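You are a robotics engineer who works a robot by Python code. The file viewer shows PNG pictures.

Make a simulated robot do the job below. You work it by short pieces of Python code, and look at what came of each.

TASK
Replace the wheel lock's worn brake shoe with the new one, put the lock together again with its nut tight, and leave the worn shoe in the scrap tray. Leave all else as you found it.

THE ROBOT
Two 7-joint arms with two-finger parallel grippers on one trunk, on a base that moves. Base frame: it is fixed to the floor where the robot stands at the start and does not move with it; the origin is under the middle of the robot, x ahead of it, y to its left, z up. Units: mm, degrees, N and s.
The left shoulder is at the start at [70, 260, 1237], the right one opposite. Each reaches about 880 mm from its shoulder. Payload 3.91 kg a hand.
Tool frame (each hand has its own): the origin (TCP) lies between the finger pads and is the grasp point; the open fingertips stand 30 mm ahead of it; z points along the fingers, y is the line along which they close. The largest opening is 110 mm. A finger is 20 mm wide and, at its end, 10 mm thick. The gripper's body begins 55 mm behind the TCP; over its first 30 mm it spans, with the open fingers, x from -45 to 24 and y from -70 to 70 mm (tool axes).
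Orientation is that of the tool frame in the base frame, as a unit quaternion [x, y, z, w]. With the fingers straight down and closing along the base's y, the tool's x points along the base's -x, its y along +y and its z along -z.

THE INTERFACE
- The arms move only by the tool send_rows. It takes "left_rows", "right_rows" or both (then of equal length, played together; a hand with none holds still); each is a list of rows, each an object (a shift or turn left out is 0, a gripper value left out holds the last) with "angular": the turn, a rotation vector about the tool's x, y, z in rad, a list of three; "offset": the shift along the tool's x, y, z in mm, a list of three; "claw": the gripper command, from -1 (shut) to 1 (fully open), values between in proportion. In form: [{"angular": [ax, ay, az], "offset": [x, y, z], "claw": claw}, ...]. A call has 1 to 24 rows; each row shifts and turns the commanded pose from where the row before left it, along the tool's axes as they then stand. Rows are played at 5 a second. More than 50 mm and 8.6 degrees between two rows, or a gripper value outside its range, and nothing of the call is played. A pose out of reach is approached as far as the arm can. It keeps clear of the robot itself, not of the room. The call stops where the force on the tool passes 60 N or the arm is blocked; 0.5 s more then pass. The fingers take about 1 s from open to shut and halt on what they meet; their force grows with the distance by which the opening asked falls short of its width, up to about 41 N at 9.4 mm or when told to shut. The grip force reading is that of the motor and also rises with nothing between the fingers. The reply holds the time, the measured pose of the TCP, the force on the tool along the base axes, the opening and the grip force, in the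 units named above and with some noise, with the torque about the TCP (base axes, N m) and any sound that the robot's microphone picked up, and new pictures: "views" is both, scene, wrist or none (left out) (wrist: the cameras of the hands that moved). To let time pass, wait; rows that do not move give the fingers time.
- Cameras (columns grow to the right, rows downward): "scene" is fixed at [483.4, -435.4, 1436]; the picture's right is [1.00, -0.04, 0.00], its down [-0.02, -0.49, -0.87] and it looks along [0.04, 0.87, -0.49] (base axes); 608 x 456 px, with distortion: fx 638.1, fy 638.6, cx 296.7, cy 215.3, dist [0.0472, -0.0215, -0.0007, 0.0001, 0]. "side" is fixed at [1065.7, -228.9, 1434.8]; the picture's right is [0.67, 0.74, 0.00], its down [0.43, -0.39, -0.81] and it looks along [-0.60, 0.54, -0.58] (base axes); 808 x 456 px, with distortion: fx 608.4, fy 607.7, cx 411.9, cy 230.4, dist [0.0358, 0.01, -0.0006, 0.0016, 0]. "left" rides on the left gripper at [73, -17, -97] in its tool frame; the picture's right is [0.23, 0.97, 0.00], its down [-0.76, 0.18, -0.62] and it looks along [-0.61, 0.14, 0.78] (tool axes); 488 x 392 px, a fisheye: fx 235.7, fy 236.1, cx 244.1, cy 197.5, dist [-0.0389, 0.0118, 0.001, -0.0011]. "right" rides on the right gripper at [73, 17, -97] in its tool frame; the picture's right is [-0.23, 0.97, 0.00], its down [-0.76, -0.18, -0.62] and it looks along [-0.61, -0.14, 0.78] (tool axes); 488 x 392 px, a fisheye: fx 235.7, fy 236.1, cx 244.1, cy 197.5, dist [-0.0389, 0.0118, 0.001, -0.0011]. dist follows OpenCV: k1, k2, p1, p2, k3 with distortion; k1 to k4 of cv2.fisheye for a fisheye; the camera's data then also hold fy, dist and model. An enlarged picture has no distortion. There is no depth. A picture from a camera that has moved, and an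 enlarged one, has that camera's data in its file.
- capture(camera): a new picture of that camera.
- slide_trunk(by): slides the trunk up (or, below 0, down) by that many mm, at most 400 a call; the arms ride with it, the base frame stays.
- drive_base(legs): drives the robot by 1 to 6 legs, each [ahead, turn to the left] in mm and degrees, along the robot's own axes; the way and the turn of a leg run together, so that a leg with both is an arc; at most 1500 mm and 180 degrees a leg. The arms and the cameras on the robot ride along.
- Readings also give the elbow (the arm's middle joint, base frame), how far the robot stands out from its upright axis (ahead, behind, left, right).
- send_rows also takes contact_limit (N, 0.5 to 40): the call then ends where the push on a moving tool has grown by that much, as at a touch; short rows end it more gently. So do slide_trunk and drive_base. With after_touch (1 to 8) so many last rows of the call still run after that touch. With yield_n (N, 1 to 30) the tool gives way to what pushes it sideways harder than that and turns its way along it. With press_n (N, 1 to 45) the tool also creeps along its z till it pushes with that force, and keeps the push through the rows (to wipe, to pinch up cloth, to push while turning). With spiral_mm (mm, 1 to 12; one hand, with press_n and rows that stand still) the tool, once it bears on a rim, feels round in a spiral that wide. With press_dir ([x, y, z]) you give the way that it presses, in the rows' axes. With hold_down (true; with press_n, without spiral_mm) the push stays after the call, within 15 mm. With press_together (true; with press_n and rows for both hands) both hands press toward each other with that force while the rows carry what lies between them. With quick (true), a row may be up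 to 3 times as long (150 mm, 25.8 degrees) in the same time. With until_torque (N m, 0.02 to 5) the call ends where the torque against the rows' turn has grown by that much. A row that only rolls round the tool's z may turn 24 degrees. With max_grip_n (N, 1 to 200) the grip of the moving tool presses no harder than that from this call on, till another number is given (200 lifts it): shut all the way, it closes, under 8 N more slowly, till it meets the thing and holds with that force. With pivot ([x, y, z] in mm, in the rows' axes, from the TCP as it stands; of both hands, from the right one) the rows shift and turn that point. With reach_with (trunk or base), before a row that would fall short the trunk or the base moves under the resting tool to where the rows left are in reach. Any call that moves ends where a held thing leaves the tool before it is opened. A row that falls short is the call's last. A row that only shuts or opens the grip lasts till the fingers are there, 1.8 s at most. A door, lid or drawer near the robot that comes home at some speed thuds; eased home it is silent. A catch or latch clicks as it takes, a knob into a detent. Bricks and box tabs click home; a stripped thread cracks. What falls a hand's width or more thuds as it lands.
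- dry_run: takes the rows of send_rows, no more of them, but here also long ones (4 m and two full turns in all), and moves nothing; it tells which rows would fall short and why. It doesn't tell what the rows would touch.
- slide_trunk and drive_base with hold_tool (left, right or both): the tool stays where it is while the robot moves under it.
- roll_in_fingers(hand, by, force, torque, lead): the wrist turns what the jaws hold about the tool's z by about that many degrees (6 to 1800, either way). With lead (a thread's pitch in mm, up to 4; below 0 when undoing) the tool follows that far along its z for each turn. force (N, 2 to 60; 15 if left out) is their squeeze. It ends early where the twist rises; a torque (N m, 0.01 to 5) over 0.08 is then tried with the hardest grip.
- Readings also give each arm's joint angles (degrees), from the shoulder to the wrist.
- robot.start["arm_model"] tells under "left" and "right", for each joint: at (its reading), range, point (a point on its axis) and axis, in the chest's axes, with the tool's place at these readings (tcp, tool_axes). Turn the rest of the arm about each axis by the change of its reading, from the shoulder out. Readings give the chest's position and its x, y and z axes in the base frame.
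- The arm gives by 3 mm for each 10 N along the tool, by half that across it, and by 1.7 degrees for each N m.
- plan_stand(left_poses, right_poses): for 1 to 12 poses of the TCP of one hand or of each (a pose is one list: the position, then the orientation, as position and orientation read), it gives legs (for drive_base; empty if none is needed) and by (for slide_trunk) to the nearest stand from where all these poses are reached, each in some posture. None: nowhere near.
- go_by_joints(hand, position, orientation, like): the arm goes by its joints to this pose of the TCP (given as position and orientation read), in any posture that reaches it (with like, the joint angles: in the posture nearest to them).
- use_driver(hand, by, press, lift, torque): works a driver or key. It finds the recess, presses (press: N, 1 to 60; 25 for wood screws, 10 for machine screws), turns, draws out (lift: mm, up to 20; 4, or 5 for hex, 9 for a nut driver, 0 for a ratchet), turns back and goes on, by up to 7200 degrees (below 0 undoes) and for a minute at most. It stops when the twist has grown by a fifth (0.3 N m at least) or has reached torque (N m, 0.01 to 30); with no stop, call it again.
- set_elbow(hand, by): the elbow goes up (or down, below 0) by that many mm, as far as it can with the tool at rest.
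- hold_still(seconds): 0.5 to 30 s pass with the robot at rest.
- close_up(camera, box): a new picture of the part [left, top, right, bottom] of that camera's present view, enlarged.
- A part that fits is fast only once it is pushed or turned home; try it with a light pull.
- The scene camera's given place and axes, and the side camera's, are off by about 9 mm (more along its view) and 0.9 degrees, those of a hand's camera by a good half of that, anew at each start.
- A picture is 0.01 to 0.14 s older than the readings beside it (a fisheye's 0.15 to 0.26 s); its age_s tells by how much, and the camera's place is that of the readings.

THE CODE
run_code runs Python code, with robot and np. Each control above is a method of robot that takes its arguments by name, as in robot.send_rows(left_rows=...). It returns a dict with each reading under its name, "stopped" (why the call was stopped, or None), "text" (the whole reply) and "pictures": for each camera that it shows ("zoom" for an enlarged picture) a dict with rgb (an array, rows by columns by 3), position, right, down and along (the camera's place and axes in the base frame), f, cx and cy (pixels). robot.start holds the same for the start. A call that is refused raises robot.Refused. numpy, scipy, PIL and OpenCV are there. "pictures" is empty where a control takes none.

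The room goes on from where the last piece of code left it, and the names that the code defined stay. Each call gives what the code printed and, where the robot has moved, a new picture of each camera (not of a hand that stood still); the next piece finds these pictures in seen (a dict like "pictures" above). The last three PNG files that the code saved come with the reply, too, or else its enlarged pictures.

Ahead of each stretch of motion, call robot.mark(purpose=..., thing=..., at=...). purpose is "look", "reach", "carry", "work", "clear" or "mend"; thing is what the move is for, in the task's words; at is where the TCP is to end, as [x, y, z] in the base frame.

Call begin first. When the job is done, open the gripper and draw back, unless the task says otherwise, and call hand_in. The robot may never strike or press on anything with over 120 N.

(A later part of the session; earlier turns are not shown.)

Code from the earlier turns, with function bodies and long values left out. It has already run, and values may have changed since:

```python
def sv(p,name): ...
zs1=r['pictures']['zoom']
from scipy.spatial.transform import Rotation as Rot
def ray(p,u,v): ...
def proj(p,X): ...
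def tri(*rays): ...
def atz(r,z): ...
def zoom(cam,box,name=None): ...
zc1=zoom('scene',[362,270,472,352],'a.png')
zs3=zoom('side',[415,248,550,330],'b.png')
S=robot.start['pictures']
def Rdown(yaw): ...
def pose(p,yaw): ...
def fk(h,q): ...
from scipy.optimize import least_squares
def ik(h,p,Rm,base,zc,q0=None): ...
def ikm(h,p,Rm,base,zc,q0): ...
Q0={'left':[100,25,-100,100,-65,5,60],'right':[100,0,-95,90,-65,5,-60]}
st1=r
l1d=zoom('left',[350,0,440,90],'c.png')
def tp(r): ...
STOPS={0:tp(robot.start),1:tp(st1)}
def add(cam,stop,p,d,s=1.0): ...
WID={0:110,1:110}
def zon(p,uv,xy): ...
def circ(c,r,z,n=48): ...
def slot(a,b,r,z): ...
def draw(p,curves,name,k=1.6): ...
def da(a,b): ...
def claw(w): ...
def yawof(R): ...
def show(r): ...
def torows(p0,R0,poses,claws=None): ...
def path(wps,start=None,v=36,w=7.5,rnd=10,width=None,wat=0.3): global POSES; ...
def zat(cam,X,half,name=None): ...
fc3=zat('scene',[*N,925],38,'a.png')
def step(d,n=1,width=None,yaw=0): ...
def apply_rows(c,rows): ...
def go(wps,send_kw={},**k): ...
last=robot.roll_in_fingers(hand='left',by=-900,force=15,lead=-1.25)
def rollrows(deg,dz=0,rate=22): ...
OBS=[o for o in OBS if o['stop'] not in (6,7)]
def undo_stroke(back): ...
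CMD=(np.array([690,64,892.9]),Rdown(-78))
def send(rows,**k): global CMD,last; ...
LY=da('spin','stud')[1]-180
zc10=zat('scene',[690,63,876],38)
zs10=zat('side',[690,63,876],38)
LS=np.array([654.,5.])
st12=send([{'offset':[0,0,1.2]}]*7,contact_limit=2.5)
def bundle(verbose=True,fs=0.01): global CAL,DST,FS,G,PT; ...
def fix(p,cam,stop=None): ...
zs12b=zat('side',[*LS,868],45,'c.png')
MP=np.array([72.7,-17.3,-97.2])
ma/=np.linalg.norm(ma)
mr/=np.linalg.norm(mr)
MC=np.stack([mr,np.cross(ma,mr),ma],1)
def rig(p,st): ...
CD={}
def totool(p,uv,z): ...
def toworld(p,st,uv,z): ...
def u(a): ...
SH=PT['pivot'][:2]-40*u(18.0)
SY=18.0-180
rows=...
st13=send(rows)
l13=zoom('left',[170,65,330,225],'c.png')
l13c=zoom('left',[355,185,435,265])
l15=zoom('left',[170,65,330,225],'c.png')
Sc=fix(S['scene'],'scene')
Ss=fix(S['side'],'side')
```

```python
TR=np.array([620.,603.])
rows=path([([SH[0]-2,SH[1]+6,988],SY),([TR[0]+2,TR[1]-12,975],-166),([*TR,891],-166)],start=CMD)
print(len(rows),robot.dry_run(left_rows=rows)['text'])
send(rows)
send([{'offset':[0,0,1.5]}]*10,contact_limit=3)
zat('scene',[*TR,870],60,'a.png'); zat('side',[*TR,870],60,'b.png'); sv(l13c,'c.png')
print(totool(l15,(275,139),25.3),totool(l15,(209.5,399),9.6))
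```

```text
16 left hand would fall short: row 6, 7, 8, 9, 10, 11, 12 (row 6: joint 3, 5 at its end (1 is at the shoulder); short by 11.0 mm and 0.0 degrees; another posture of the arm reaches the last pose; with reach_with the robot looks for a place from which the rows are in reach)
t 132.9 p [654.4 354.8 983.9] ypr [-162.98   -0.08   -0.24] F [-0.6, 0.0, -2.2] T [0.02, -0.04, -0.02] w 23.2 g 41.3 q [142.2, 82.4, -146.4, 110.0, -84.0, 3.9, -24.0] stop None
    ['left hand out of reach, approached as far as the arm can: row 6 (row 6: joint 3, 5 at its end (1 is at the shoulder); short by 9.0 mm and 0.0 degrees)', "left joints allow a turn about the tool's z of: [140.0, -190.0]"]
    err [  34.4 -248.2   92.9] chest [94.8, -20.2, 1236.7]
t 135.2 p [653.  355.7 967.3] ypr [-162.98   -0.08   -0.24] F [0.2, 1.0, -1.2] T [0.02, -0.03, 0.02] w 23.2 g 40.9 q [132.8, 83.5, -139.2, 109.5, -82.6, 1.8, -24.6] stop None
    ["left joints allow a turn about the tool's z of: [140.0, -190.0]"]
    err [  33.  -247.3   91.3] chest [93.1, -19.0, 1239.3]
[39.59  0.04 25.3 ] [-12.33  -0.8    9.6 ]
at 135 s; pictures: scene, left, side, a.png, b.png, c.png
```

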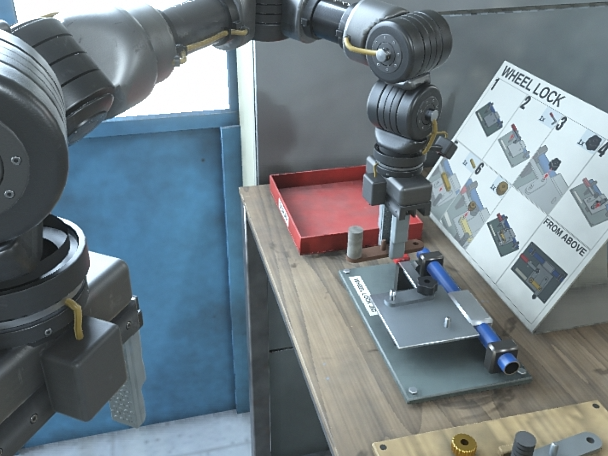

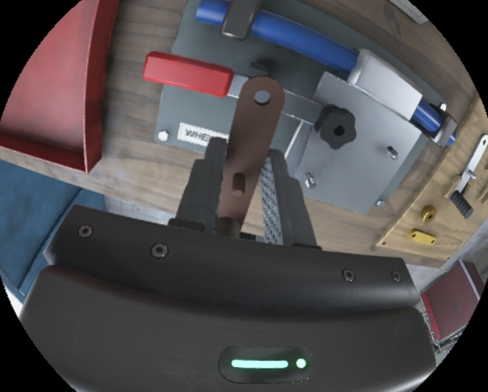

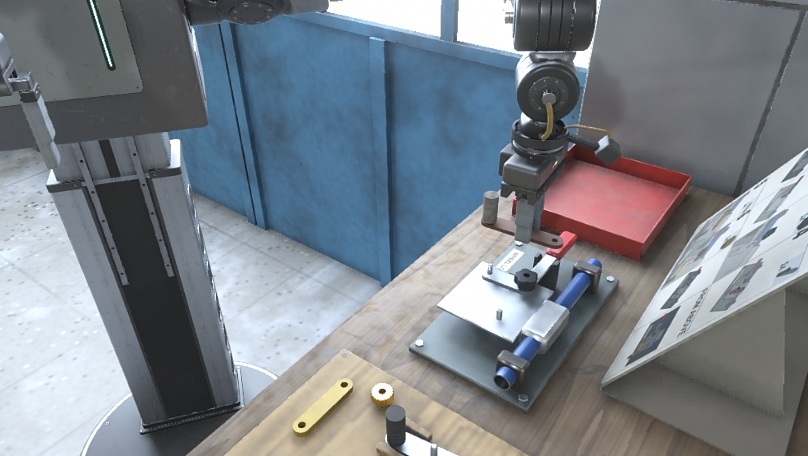

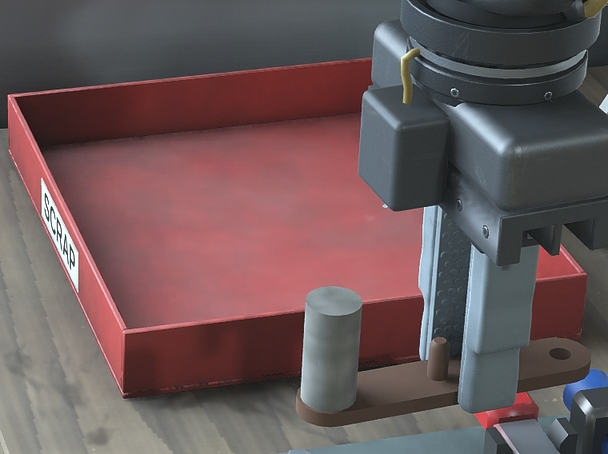

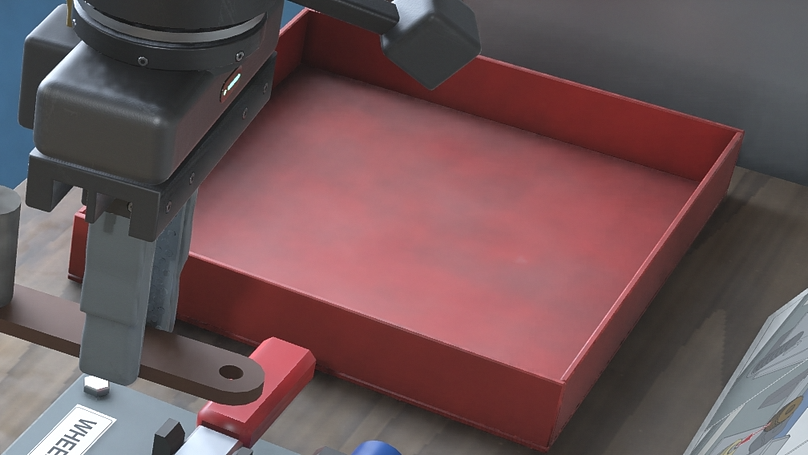

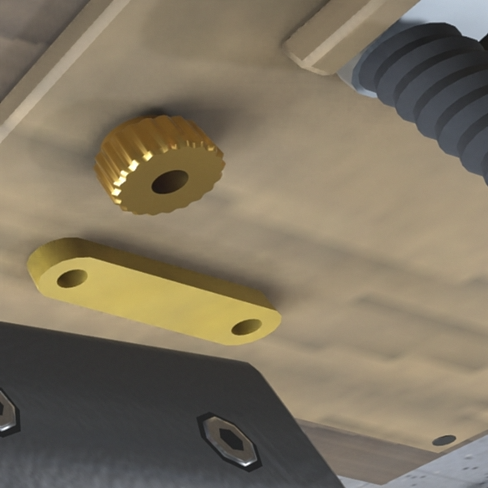

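```python
CMD=(tp(last)[0]+[0.7,-0.5,1],tp(last)[1])
print('handle',tri(ray(fix(zs1,'side'),707,12),ray(fix(rig(l1d,st1),'left'),301,342)))
print('fork',tri(ray(fix(zs3,'side'),712,36),ray(fix(fc3,'scene'),328,106)))
for zz,z2,tr in [(955,935,(620,603)),(950,930,(625,585)),(950,928,(635,575))]:
    rows=path([([643,440,zz],-165),([tr[0]+2,tr[1]-12,z2],-166),([*tr,891],-166)],start=CMD)
    print(zz,z2,tr,len(rows),robot.dry_run(left_rows=rows)['text'])
```

```text
handle (array([664.03, 448.2 , 900.16]), [0.46, 0.46])
fork (array([668.03, 367.99, 904.73]), [0.84, 0.84])
955 935 (620, 603) 11 left hand would fall short: row 2, 3, 4, 5, 6, 7, 8 (row 2: joint 3, 5 at its end (1 is at the shoulder); short by 12.0 mm and 0.0 degrees; another posture of the arm reaches the last pose; with reach_with the robot looks for a place from which the rows are in reach)
950 930 (625, 585) 10 left hand would fall short: row 2, 3, 4, 5, 6, 7, 8 (row 2: joint 3, 5 at its end (1 is at the shoulder); short by 12.0 mm and 0.0 degrees; another posture of the arm reaches the last pose; with reach_with the robot looks for a place from which the rows are in reach)
950 928 (635, 575) 10 left hand would fall short: row 2, 3, 4, 5, 6, 7 (row 2: joint 3, 5 at its end (1 is at the shoulder); short by 12.0 mm and 0.0 degrees; another posture of the arm reaches the last pose; with reach_with the robot looks for a place from which the rows are in reach)
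at 135 s; pictures: scene, side
```

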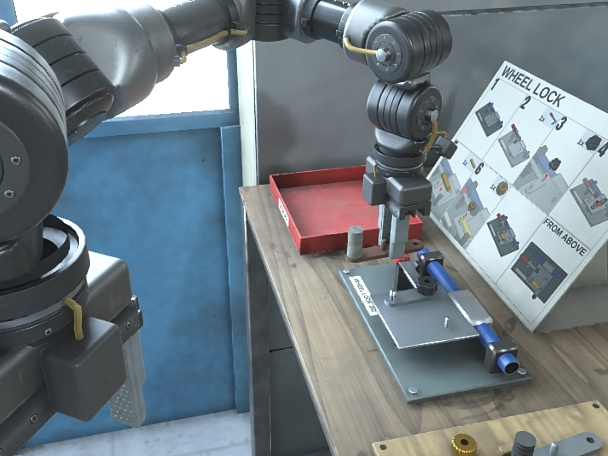

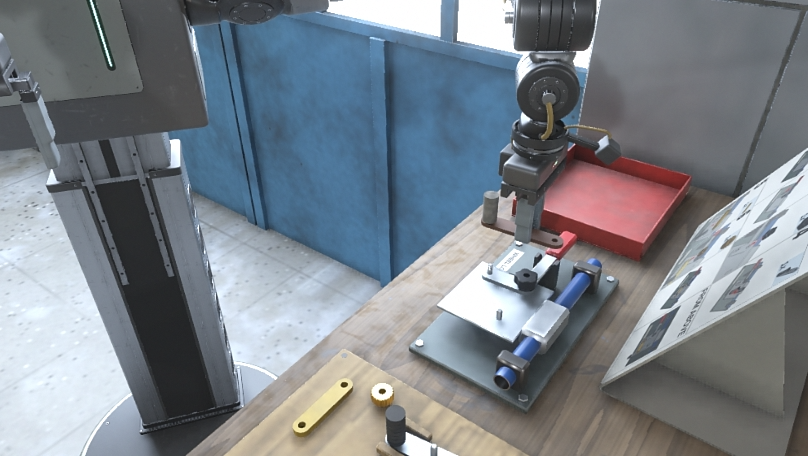

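```python
def Rl(yaw,rx=0,ry=0): return Rot.from_rotvec(np.radians([rx,ry,0]))*Rdown(yaw)
for rx,ry in [(10,0),(-10,0),(0,10),(0,-10),(16,0),(-16,0)]:
    tr=(622,595)
    rows=path([([646,410,962],Rl(-165,rx,ry)),([630,530,950],Rl(-165,rx,ry)),([tr[0],tr[1],922],Rl(-166,rx*.4,ry*.4)),([*tr,891],-166)],start=CMD)
    print(rx,ry,len(rows),robot.dry_run(left_rows=rows+[{'offset':[0,0,12]}])['text'][:150])
print(last['left_elbow'])
```

```text
10 0 10 left hand would fall short: row 2, 3, 4, 5, 6, 7 (row 2: joint 3, 5 at its end (1 is at the shoulder); short by 14.0 mm and 2.0 degrees; another postu
-10 0 10 left hand would fall short: row 2, 3, 4, 5, 6, 7, 8 (row 2: joint 3, 5 at its end (1 is at the shoulder); short by 20.0 mm and 4.0 degrees; another po
0 10 10 left hand would fall short: row 2, 3, 4, 5, 6, 7, 8 (row 2: joint 3, 5 at its end (1 is at the shoulder); short by 12.0 mm and 2.0 degrees; another po
0 -10 10 left hand would fall short: row 2, 3, 4, 5, 6, 7, 8 (row 2: joint 3, 5 at its end (1 is at the shoulder); short by 22.0 mm and 4.0 degrees; another po
16 0 11 left hand would fall short: row 2, 3, 4, 5, 6, 7, 8 (row 2: joint 3, 5 at its end (1 is at the shoulder); short by 4.0 mm and 1.0 degrees; another pos
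-16 0 11 left hand would fall short: row 2, 3, 4, 5, 6, 7, 8, 9 (row 2: joint 3, 5 at its end (1 is at the shoulder); short by 10.0 mm and 3.0 degrees; another
[474.5, 501.1, 1264.9]
at 135 s; pictures: scene, side
```

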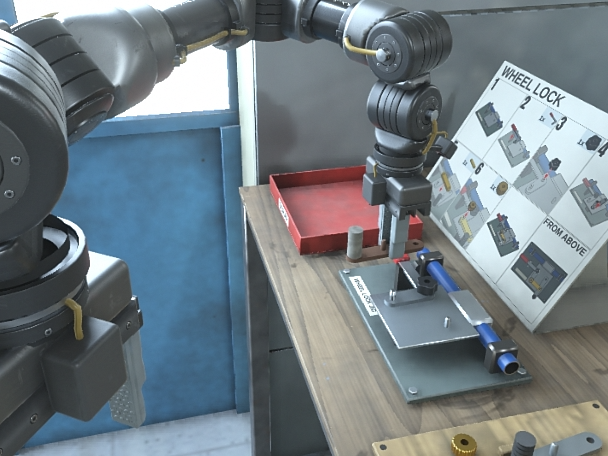

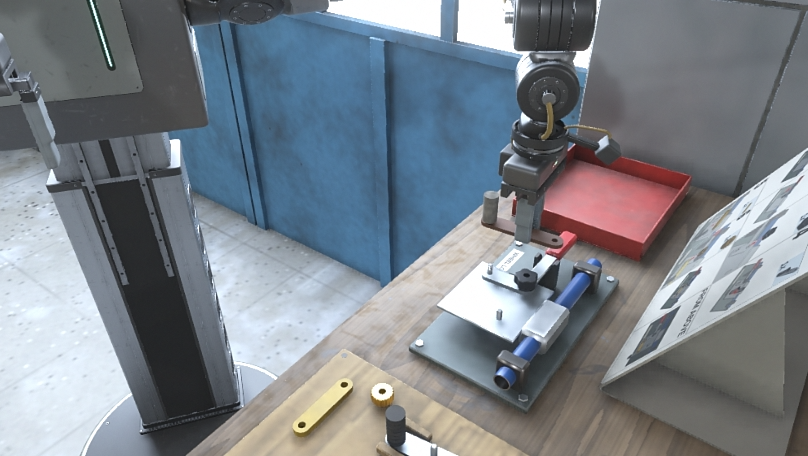

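```python
base=(94,-20,-24.3)
rows=path([([643,440,958],-165),([624,583,935],-166),([622,595,885],-166)],start=CMD,v=20)
PP=[CMD]+list(POSES)
for zc in (1239,1280,1310):
    q=np.array(last['left_joint angles']); print(zc)
    for p,R in PP[::2]:
        q,e,el=ik('left',p,R.as_matrix(),base,zc,q); print('   ',p.round(),q.round(),round(e,1),el.round())
    o=ikm('left',(797,57,890),Rdown(-160).as_matrix(),base,zc,Q0['left']); print('  newshoe',o[0].round(),o[1].round(1))
```

```text
1239
    [654. 355. 968.] [ 133.   83. -139.  109.  -83.    2.  -25.] 0.0 [ 475.  503. 1265.]
    [651. 374. 966.] [ 141.   86. -146.  107.  -84.    1.  -29.] 0.0 [ 463.  511. 1258.]
    [647. 412. 961.] [ 140.   87. -147.  100.  -84.    1.  -38.] 15.5 [ 458.  515. 1249.]
    [642. 450. 956.] [ 139.   89. -147.   92.  -84.    1.  -48.] 27.1 [ 453.  518. 1241.]
    [637. 487. 950.] [ 82.  97. -88.  93. -84.   1. -55.] 0.0 [ 410.  539. 1242.]
    [632. 525. 944.] [ 81.  98. -89.  87. -82.   2. -63.] 0.0 [ 400.  543. 1243.]
    [627. 562. 938.] [ 80.  99. -90.  79. -80.   3. -71.] 0.0 [ 396.  544. 1244.]
    [623. 587. 918.] [ 78.  98. -94.  74. -75.   6. -75.] 0.0 [ 399.  543. 1242.]
    [622. 594. 891.] [ 76.  97. -99.  72. -68.   9. -75.] 0.0 [ 406.  540. 1238.]
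  newshoe [  96.   32. -124.   71.  -62.   14.   -4.] 0.0
1280
    [654. 355. 968.] [ 126.   82. -142.  108.  -74.   -0.  -25.] 0.0 [ 482.  498. 1302.]
    [651. 374. 966.] [ 128.   85. -142.  106.  -76.   -1.  -30.] 0.0 [ 469.  508. 1292.]
    [647. 412. 961.] [ 129.   91. -140.  101.  -80.   -3.  -39.] 0.0 [ 445.  522. 1272.]
    [642. 450. 956.] [ 130.   95. -137.   96.  -83.   -4.  -49.] 0.0 [ 425.  531. 1255.]
    [637. 487. 950.] [ 128.   98. -134.   90.  -84.   -5.  -57.] 0.0 [ 410.  537. 1244.]
    [632. 525. 944.] [ 127.  100. -132.   83.  -84.   -5.  -66.] 0.0 [ 400.  540. 1239.]
    [627. 562. 938.] [ 126.  100. -131.   75.  -83.   -4.  -75.] 0.0 [ 396.  542. 1237.]
    [623. 587. 918.] [ 124.   99. -136.   69.  -77.   -1.  -80.] 0.0 [ 400.  540. 1238.]
    [622. 594. 891.] [ 124.   97. -146.   67.  -68.    5.  -79.] 0.0 [ 410.  537. 1242.]
  newshoe [  90.   31. -123.   67.  -60.   12.   -6.] 0.0
1310
    [654. 355. 968.] [ 121.   81. -144.  106.  -67.   -2.  -26.] 0.0 [ 491.  493. 1329.]
    [651. 374. 966.] [ 122.   84. -144.  104.  -68.   -2.  -30.] 0.0 [ 477.  502. 1321.]
    [647. 412. 961.] [ 124.   89. -142.  100.  -71.   -3.  -39.] 0.0 [ 453.  518. 1304.]
    [642. 450. 956.] [ 124.   93. -140.   95.  -74.   -3.  -49.] 0.0 [ 432.  528. 1290.]
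    [637. 487. 950.] [ 124.   96. -139.   89.  -75.   -3.  -57.] 0.0 [ 416.  535. 1279.]
    [632. 525. 944.] [ 123.   98. -137.   82.  -75.   -2.  -66.] 0.0 [ 407.  538. 1274.]
    [627. 562. 938.] [ 122.   99. -137.   74.  -73.   -0.  -74.] 0.0 [ 403.  539. 1272.]
    [623. 587. 918.] [ 120.   97. -144.   69.  -66.    6.  -77.] 0.0 [ 412.  536. 1276.]
    [622. 594. 891.] [ 107.   92. -147.   67.  -52.   14.  -71.] 0.0 [ 433.  528. 1287.]
  newshoe [  86.   29. -122.   63.  -58.   12.   -8.] 0.0
at 135 s; pictures: none, as the robot has not moved
```

```python
robot.mark(purpose='mend',thing='worn brake shoe',at=[622,595,884])
last=robot.slide_trunk(by=60,hold_tool='left'); show(last); print(last['left_elbow'],last['chest position'])
CMD=tp(last)
TR=np.array([622.,595.])
rows=path([([643,440,960],-165),([624,583,940],-166),([*TR,891],-166)],start=CMD)
print(len(rows),robot.dry_run(left_rows=rows+[{'offset':[0,0,12]}])['text'])
```

```text
t 136.8 p [652.9 355.4 966.8] ypr [-162.98    0.03   -0.23] F [-0.3, 1.3, -1.2] T [0.01, -0.05, 0.01] w 23.2 g 41.5 q [120.8, 81.8, -140.5, 106.9, -69.9, -1.9, -25.7] stop None
[485.0, 495.1, 1315.2] [94.4, -19.3, 1298.7]
11 every row is in reach
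at 137 s; pictures: scene, right, side
```

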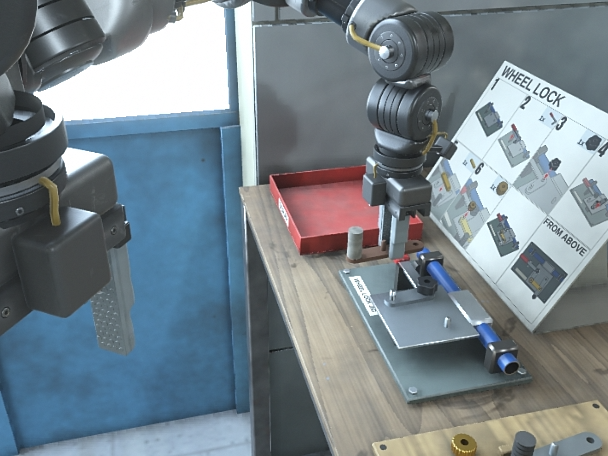

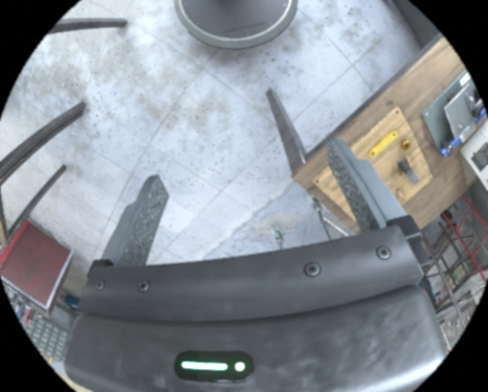

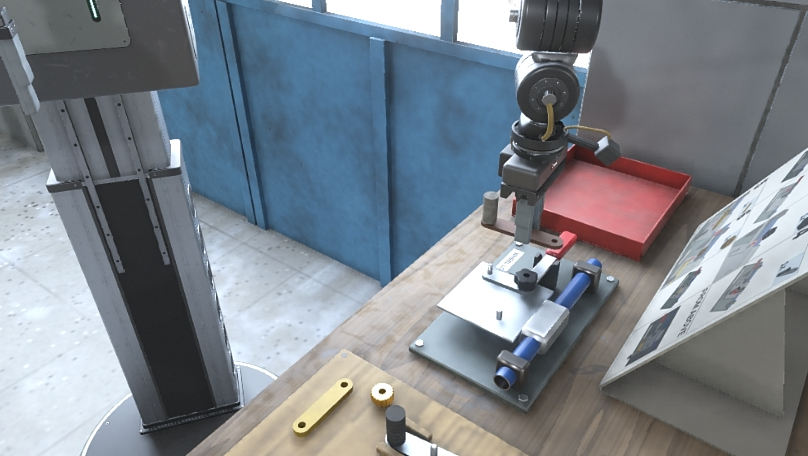

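```python
def safe(rows,**k):
    t=robot.dry_run(left_rows=rows[:24])['text']
    assert t.startswith('every row'),t
    r_=send(rows,**k)
    assert not r_['stopped'] and 'out of reach' not in r_['text'] and np.linalg.norm(tp(r_)[0]-CMD[0])<6,'did not arrive'
    return r_
robot.mark(purpose='carry',thing='worn brake shoe',at=[622,595,884])
safe(rows)
send([{'offset':[0,0,1.5]}]*9,contact_limit=3)
zat('scene',[*TR,870],60,'a.png'); zat('side',[*TR,870],60,'b.png')
STOPS[13]=tp(st13); WID[13]=37.2
add('left',13,rig(l13,st13),dict(pivot=(280.5,146)))
add('left',13,rig(l13c,st13),dict(nut2=(169.5,182)))
zc16=zoom('scene',[362,270,472,352],'c.png'); zs16=zoom('side',[415,248,550,330]); zs16b=zat('side',[*LS,868],45)
bundle()
```

```text
t 139.6 p [622.2 596.  890.1] ypr [-165.99   -0.04    0.34] F [1.0, -0.2, -0.3] T [0.01, 0.0, 0.0] w 23.2 g 40.7 q [92.3, 92.4, -129.8, 67.6, -54.6, 13.6, -72.1] stop None
    ["left joints allow a turn about the tool's z of: [100.0, -240.0]"]
    err [ 0.2  1.  -0.9] chest [94.3, -19.1, 1299.1]
t 141.2 p [624.1 595.6 883.7] ypr [-165.99   -0.16    0.33] F [0.9, -0.2, -0.6] T [-0.01, -0.02, 0.02] w 23.2 g 40.3 q [91.1, 91.6, -130.8, 67.4, -52.5, 14.5, -71.0] stop stopped in row 6 (left hand): the force on the tool changed by as much as was asked; the commanded pose now lies on the row's line, as far along as the tool got
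    ["left joints allow a turn about the tool's z of: [100.0, -240.0]", "stopped in row 6 (left hand): the force on the tool changed by as much as was asked; the commanded pose now lies on the row's line, as far along as the tool got"]
    err [ 2.1   0.6  -0.02] chest [94.4, -18.8, 1299.1]
cal {'scene': array([ 2.45, -4.7 ,  6.11,  0.19, -0.15, -0.41]), 'side': array([ 3.4 ,  1.44,  4.52,  0.56, -0.35,  0.09]), 'left': array([ 0.78,  2.07,  4.05, -0.64, -0.25, -0.46])} g [  5.55 -71.44 -48.36   9.6    0.82  30.14   0.     0.    -0.  ] {'scene': np.float64(1.0039838928341829), 'side': np.float64(1.003424508684336), 'left': np.float64(0.9999261857904146)}
stops {0: array([ 0.27,  0.46,  0.19, -0.08, -0.06,  0.01]), 1: array([-0.11, -0.63, -0.25,  0.03,  0.  , -0.06]), 2: array([-0.23, -0.63, -0.02, -0.01,  0.03, -0.01]), 3: array([ 0.28,  0.41, -0.23,  0.01, -0.01, -0.  ]), 8: array([0.17, 0.25, 0.01, 0.  , 0.  , 0.03]), 9: array([-0.4 , -0.47, -0.06,  0.01,  0.01, -0.04]), 10: array([-0.54,  0.09, -0.11, -0.  ,  0.01,  0.02]), 11: array([ 0.02,  0.34,  0.27, -0.  , -0.  ,  0.  ]), 12: array([ 0.38,  0.03, -0.03,  0.02, -0.02, -0.01]), 13: array([ 0.07, -0.08,  0.24, -0.06, -0.02,  0.06])}
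b1 [603.19  70.61 859.26] [0.34 0.33 0.59]
b2 [867.72 125.91 859.35] [0.86 1.12 1.27]
bolt1 [653.34 153.59 863.51] [0.29 0.33 0.52]
bolt2 [598.36 414.95 863.41] [0.39 0.6  0.69]
knob [696.99 304.75 918.36] [0.23 0.28 0.48]
nhole [835.22  70.3  865.1 ] [0.41 0.34 0.57]
npad [743.48  36.98 906.83] [0.28 0.31 0.49]
npin [785.85  52.85 881.05] [0.3 0.3 0.5]
nut [647.37 289.09 924.53] [0.2  0.26 0.46]
nut2 [690.3   61.62 874.89] [0.26 0.3  0.49]
pad [618.62 206.7  942.67] [0.22 0.34 0.51]
pivot [711.28 236.67 907.91] [0.23 0.27 0.5 ]
spin [661.72 220.76 916.24] [0.21 0.26 0.45]
stud [647.42 289.35 915.33] [0.22 0.26 0.49]
H:l1 [34.79 -0.05 22.16] [0.26 0.1  0.41]
H:l2 [-35.26  -0.02  22.13] [0.27 0.09 0.4 ]
rms 0.6665431463683835 [-0.07  0.16]
  big scene 0 spin [2.05 0.46]
  big left 0 pivot [-1.73  2.66]
at 141 s; pictures: scene, left, side, a.png, b.png, c.png
```

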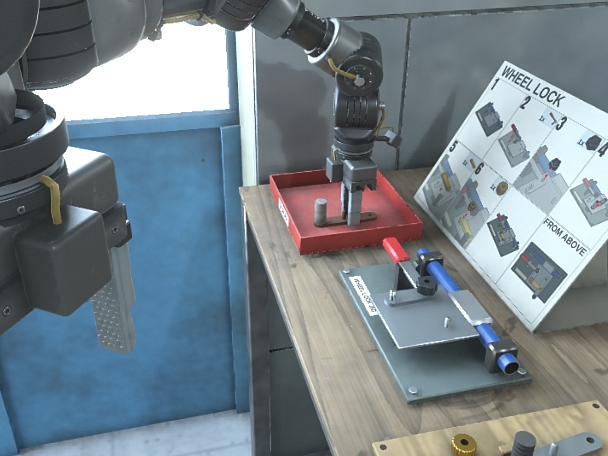

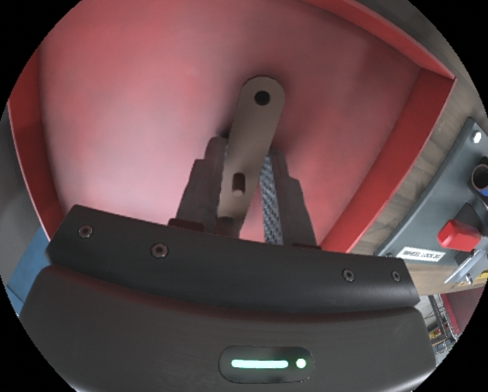

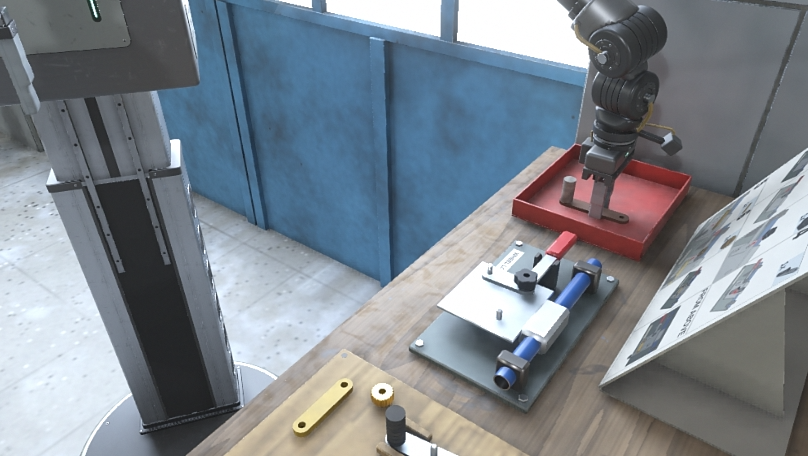

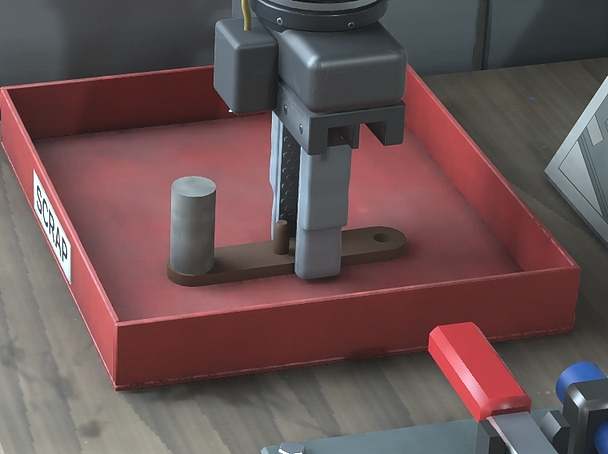

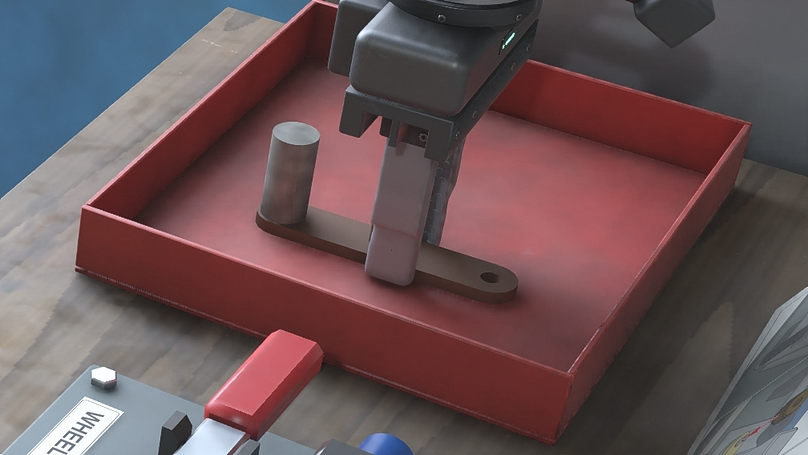

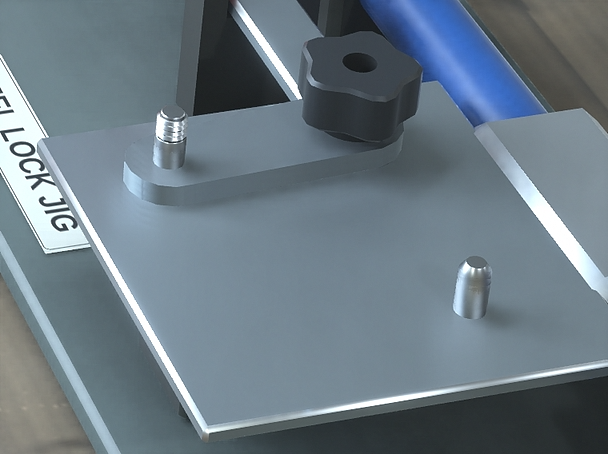

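```python
NA=da('npad','nhole')[1]; NH=PT['nhole'][:2]-40*u(NA); print(NA,NH)
EASE=[{'offset':[0,0,2.6]},{'offset':[0,0,1.6]},{'offset':[0,0,.8]},{}]
rows=path([([*TR,950],-166),([690,300,978],-163),([*NH,950],NA-180),([*NH,896],NA-180)],start=CMD,v=42)
print(len(rows)); t=robot.dry_run(left_rows=(rows+EASE)[:24])['text']; print(t)
assert t.startswith('every')
robot.mark(purpose='clear',thing='worn brake shoe',at=[*map(float,TR),950])
send([{'claw':claw(37)}])
robot.mark(purpose='reach',thing='new brake shoe',at=[*map(float,NH),891])
st17=safe(rows+EASE)
fc17=zat('scene',[*NH,880],42,'a.png'); fs17=zat('side',[*NH,880],42,'b.png'); l17=zoom('left',[170,65,330,225],'c.png')
```

```text
19.96 [797.63  56.64]
19
every row is in reach
t 142.0 p [622.8 593.2 883.7] ypr [-165.99   -0.16    0.33] F [0.2, 0.7, 0.0] T [-0.03, 0.01, -0.04] w 37.3 g 0.1 q [91.0, 91.5, -130.9, 67.4, -52.3, 14.6, -70.8] stop None
    ["left joints allow a turn about the tool's z of: [100.0, -240.0]"]
    err [ 0.8  -1.8  -0.02] chest [94.2, -19.2, 1299.1]
t 146.9 p [798.8  57.  895.2] ypr [-160.3    -0.11   -0.02] F [1.2, -0.1, 1.0] T [-0.01, 0.01, 0.0] w 37.3 g 0.0 q [83.8, 31.1, -111.4, 61.3, -65.6, 6.9, -13.3] stop None
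    ["left joints allow a turn about the tool's z of: [180.0, -200.0]"]
    err [1.17 0.36 4.2 ] chest [94.1, -19.5, 1299.6]
at 147 s; pictures: scene, left, side, a.png, b.png, c.png
```

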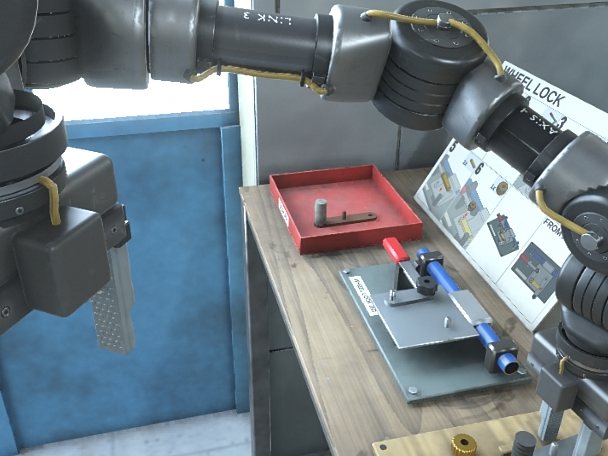

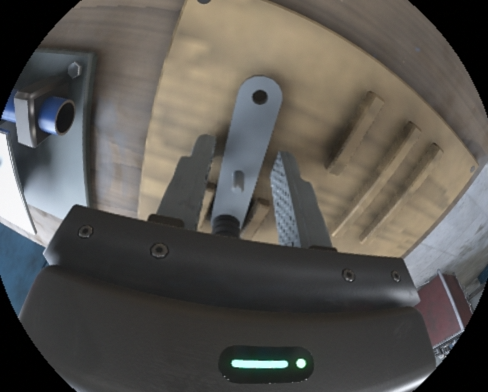

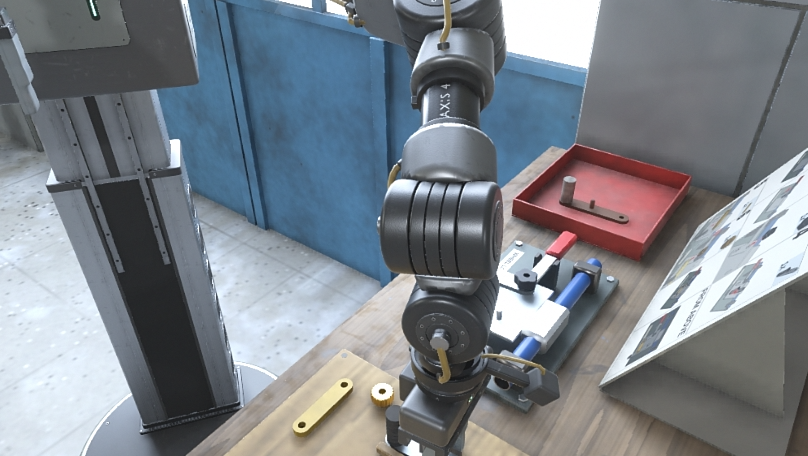

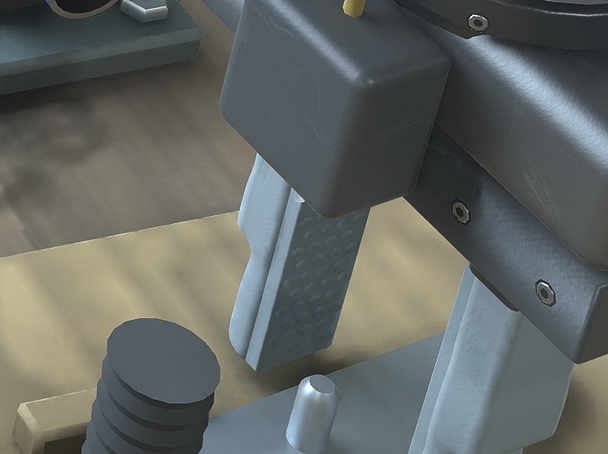

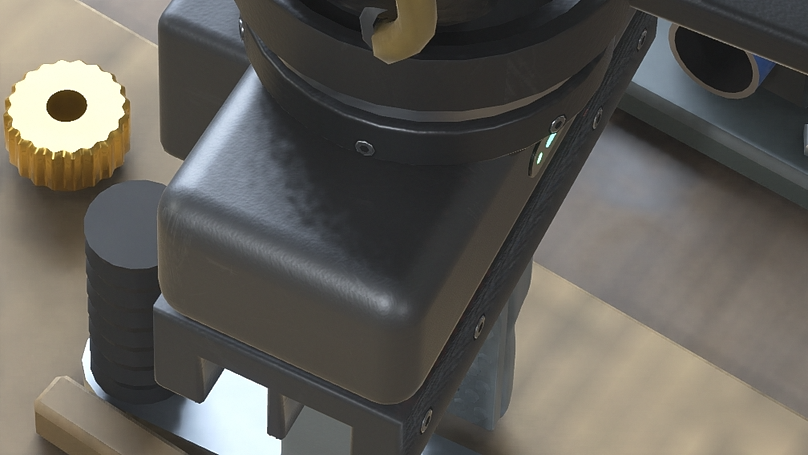

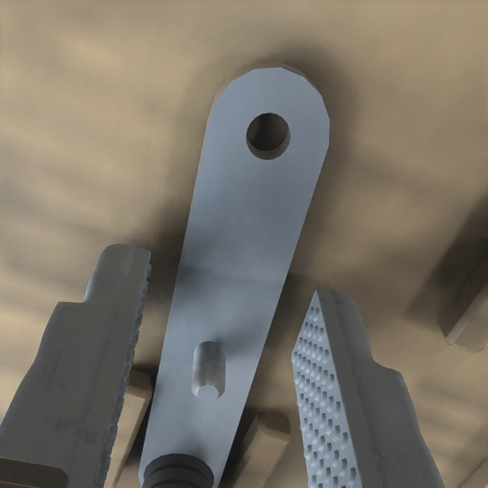

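```python
def locate(p,st,d,yaw=True):
    P,R=tp(st)
    def f(x):
        q=fix(rig(p,(P+x[:3],Rot.from_euler('z',x[3],degrees=True)*R)),'left')
        return np.r_[np.concatenate([proj(q,PT[k] if isinstance(k,str) else k)[0]-np.array(uv) for k,uv in d.items()]),x[:3]/1.0,x[3]/.2]
    s=least_squares(f,np.zeros(4)); return P+s.x[:3],s.x,s.fun[:-4]
print(locate(l17,st17,dict(nhole=(268.5,136),npin=(207.5,394))))
print(totool(l17,(268.5,136),29.7),totool(l17,(207.5,394),13.8))
```

```text
(array([798.92,  56.35, 894.08]), array([ 0.12, -0.65, -1.12, -0.02]), array([ 0.02,  0.47,  0.12, -0.67]))
[38.82 -0.83 29.7 ] [-14.22  -1.    13.8 ]
at 147 s; pictures: none, as the robot has not moved
```

```python
def nudge(d,n=2,yaw=0,settle=1):
    p,R=CMD; d=np.array(d,float)
    return torows(p,R,[(p+d*(i+1)/n,Rot.from_euler('z',yaw*(i+1)/n,degrees=True)*R) for i in range(n)])+[{}]*settle
st18=send(nudge([-0.8,0.2,-3.0],3),contact_limit=3)
l18=zoom('left',[170,65,330,225],'c.png'); fc18=zat('scene',[*NH,880],42,'a.png')
```

```text
t 147.8 p [796.5  55.9 890.2] ypr [-160.3    -0.23   -0.04] F [0.6, 0.3, 0.0] T [-0.01, -0.02, 0.06] w 37.3 g 0.0 q [83.5, 31.1, -111.4, 61.5, -65.4, 6.6, -13.0] stop None
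    ["left joints allow a turn about the tool's z of: [180.0, -200.0]"]
    err [-0.33 -0.94  2.2 ] chest [94.2, -19.3, 1299.6]
at 148 s; pictures: scene, side, c.png, a.png
```

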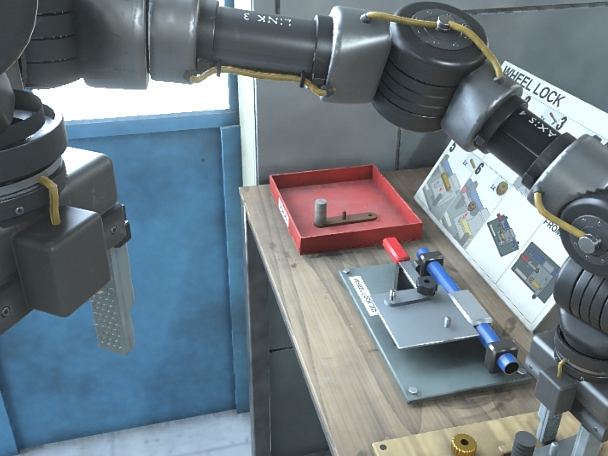

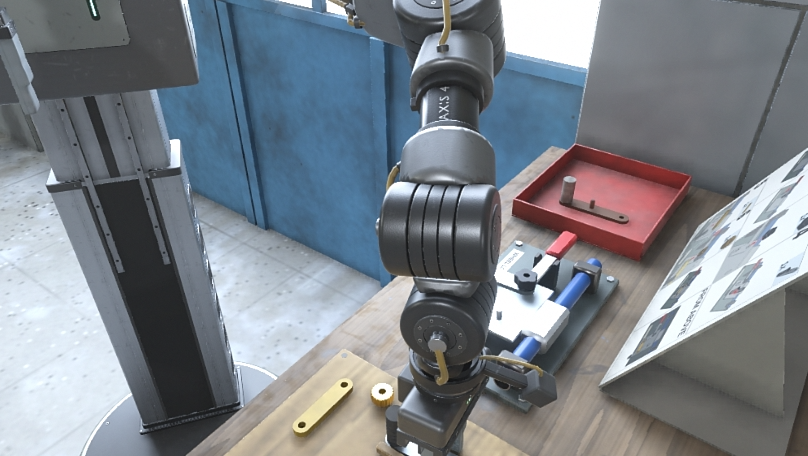

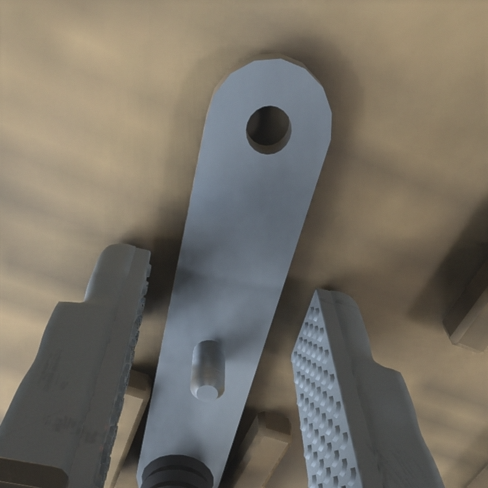

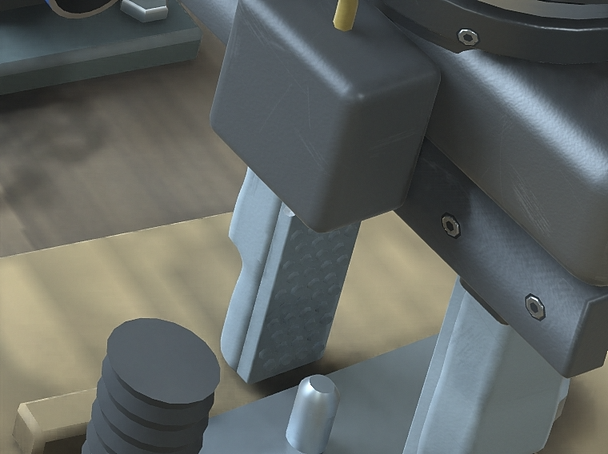

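```python
st19=send([{'claw':-1},{},{}],max_grip_n=38)
l19=zoom('left',[170,65,330,225],'c.png')
```

```text
t 148.8 p [796.8  55.9 890.1] ypr [-160.3    -0.23   -0.04] F [-0.1, -0.9, 0.1] T [-0.02, -0.03, -0.01] w 23.2 g 41.3 q [83.4, 31.0, -111.4, 61.4, -65.4, 6.7, -13.1] stop None
    ["left joints allow a turn about the tool's z of: [180.0, -200.0]"]
    err [-0.03 -0.94  2.1 ] chest [94.2, -19.4, 1299.6]
at 149 s; pictures: scene, left, side, c.png
```

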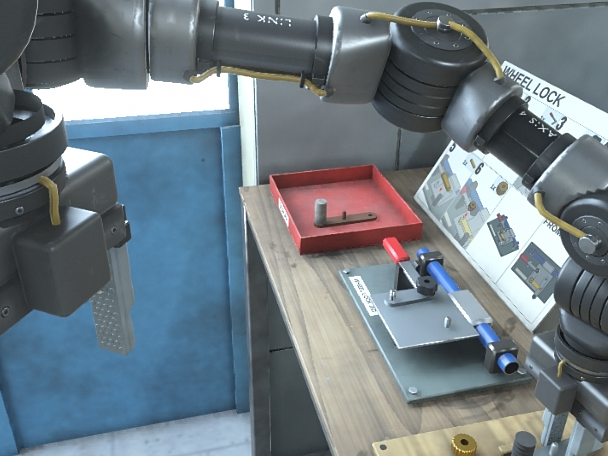

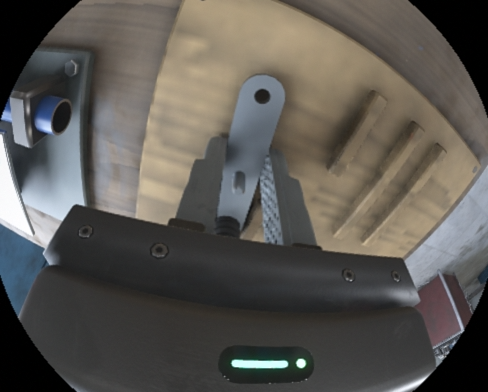

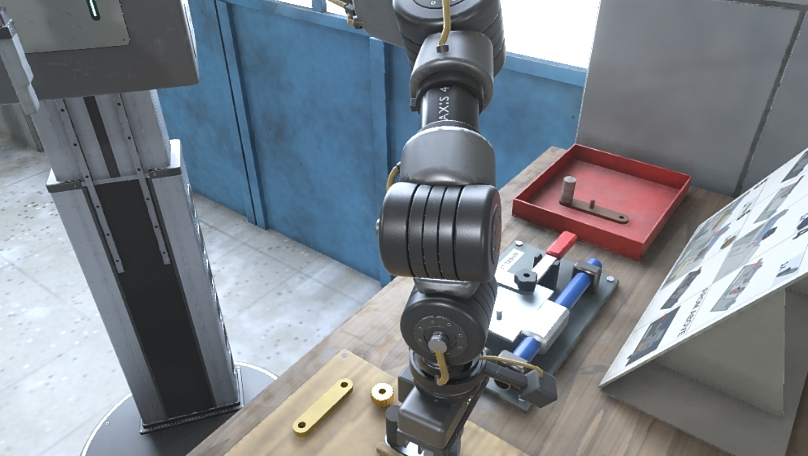

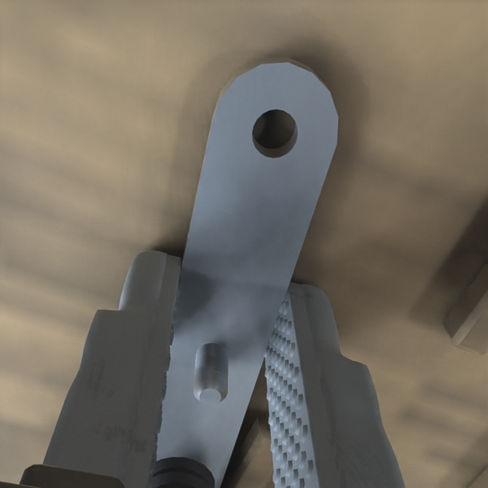

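```python
hT=totool(l19,(275,133.5),25.0); pT=totool(l19,(210,396),9.2); print(hT,pT)
SYn=-161.6
tg=PT['pivot'][:2]-Rdown(SYn).apply(hT)[:2]; print(tg)
robot.mark(purpose='carry',thing='new brake shoe',at=[*map(float,tg),925.5])
rows=path([([*CMD[0][:2],968],NA-180),([*tg,970],SYn),([*tg,947],SYn)],start=CMD,v=32,rnd=8)
st20=safe(rows+EASE+[{}])
fc20=zoom('scene',[362,270,472,352],'a.png'); fs20=zoom('side',[415,248,550,330],'b.png'); l20=zoom('left',[170,65,330,225],'c.png')
```

```text
[40.66 -0.32 25.  ] [-11.14  -0.96   9.2 ]
[672.8  223.53]
t 152.3 p [673.6 223.2 944.5] ypr [-161.94   -0.15    0.21] F [0.6, -1.1, -0.3] T [0.01, -0.04, -0.02] w 23.2 g 40.8 q [93.5, 65.1, -115.2, 107.8, -68.4, -5.1, -6.1] stop None
    ["left joints allow a turn about the tool's z of: [170.0, -180.0]"]
    err [ 0.8  -0.33  2.5 ] chest [94.1, -20.2, 1302.1]
at 152 s; pictures: scene, left, side, a.png, b.png, c.png
```

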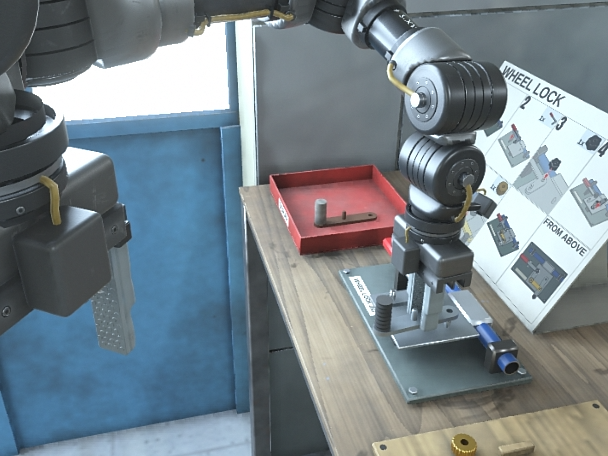

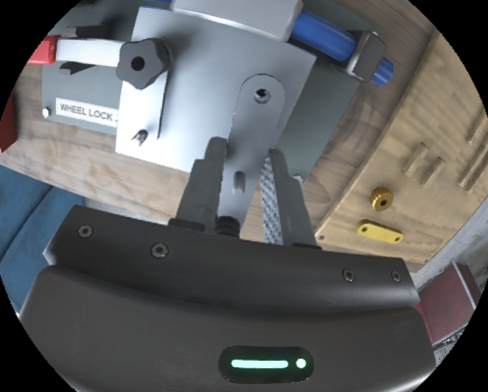

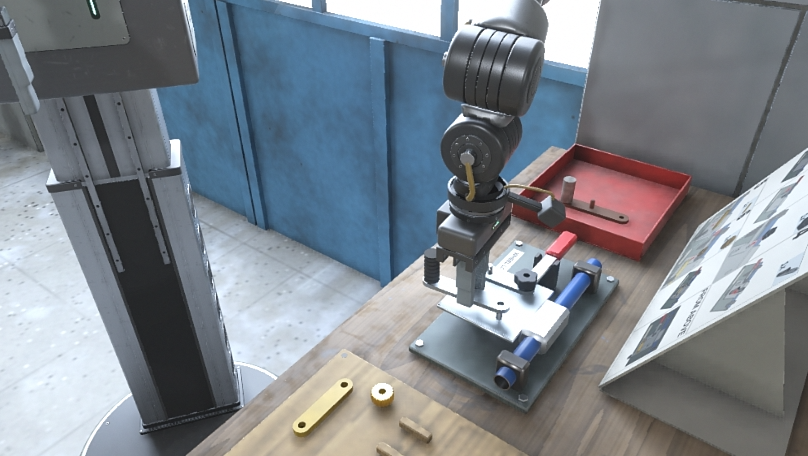

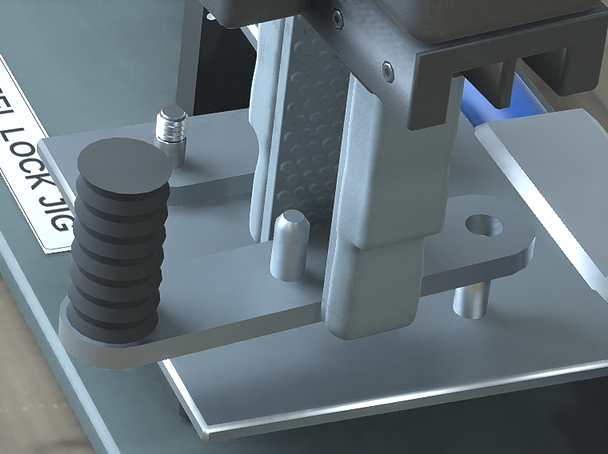

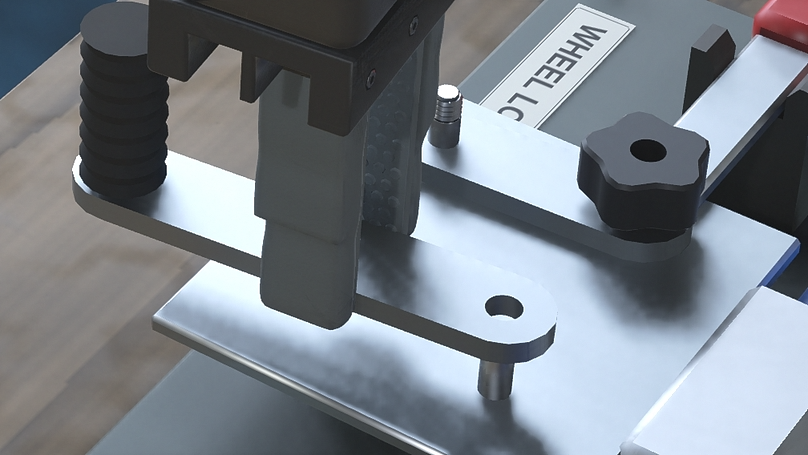

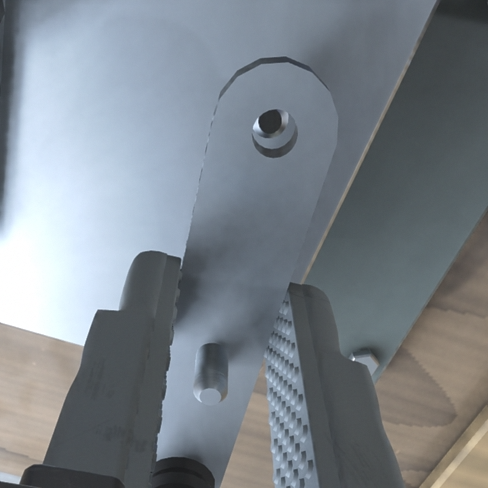

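```python
def st_(pc,a,ps,b): return tri(ray(fix(pc,'scene'),*a),ray(fix(ps,'side'),*b))
h,e=st_(fc20,(483.5,225.5),fs20,(504,305.5)); pv,_=st_(zc1,(476,262),zs3,(499,342))
print(h,e,pv,'hole-pivot',h-pv)
P,R=tp(st20)
t=totool(l20,(270.5,121.5),25+h[2]-pv[2]); print('hand cam',t,hT,R.apply(hT-t))
sp0=atz(ray(fix(zc1,'scene'),282,280),PT['spin'][2]); sp=atz(ray(fix(fc20,'scene'),292.5,216.5),h[2]+15.8); print('pin',sp-sp0)
pd0,_=st_(zc1,(117,230),zs3,(124,90)); pd,_=st_(fc20,(124.5,165.5),fs20,(125,28)); print('pad',pd-pd0)
```

```text
[711.8  236.31 919.43] [0.33, 0.33] [711.43 236.41 908.31] hole-pivot [ 0.37 -0.1  11.12]
hand cam [40.04 -0.44 36.12] [40.66 -0.32 25.  ] [ 0.64  0.13 11.11]
pin [ 0.49 -0.77 18.99]
pad [ 0.29 -0.35 18.31]
at 152 s; pictures: none, as the robot has not moved
```

```python
rows=nudge([-0.4,0.25,-4],2,yaw=-0.2,settle=0)+[{'offset':[0,0,2]}]*5+[{'offset':[0,0,1.2]}]*7
st21=send(rows,contact_limit=4)
fc21=zoom('scene',[362,270,472,352],'a.png'); fs21=zoom('side',[415,248,550,330],'b.png'); l21=zoom('left',[170,65,330,225],'c.png')
```

```text
t 155.5 p [672.  223.2 926.4] ypr [-161.94   -0.26    0.19] F [0.5, -0.3, 0.3] T [0.02, 0.01, 0.02] w 23.2 g 40.6 q [90.6, 64.4, -115.4, 106.2, -65.8, -6.3, -7.2] stop stopped in row 13 (left hand): the force on the tool changed by as much as was asked; the commanded pose now lies on the row's line, as far along as the tool got
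    ["left joints allow a turn about the tool's z of: [170.0, -180.0]", "stopped in row 13 (left hand): the force on the tool changed by as much as was asked; the commanded pose now lies on the row's line, as far along as the tool got"]
    err [-0.4  -0.58  0.02] chest [93.9, -20.4, 1302.1]
at 156 s; pictures: scene, left, side, a.png, b.png, c.png
```

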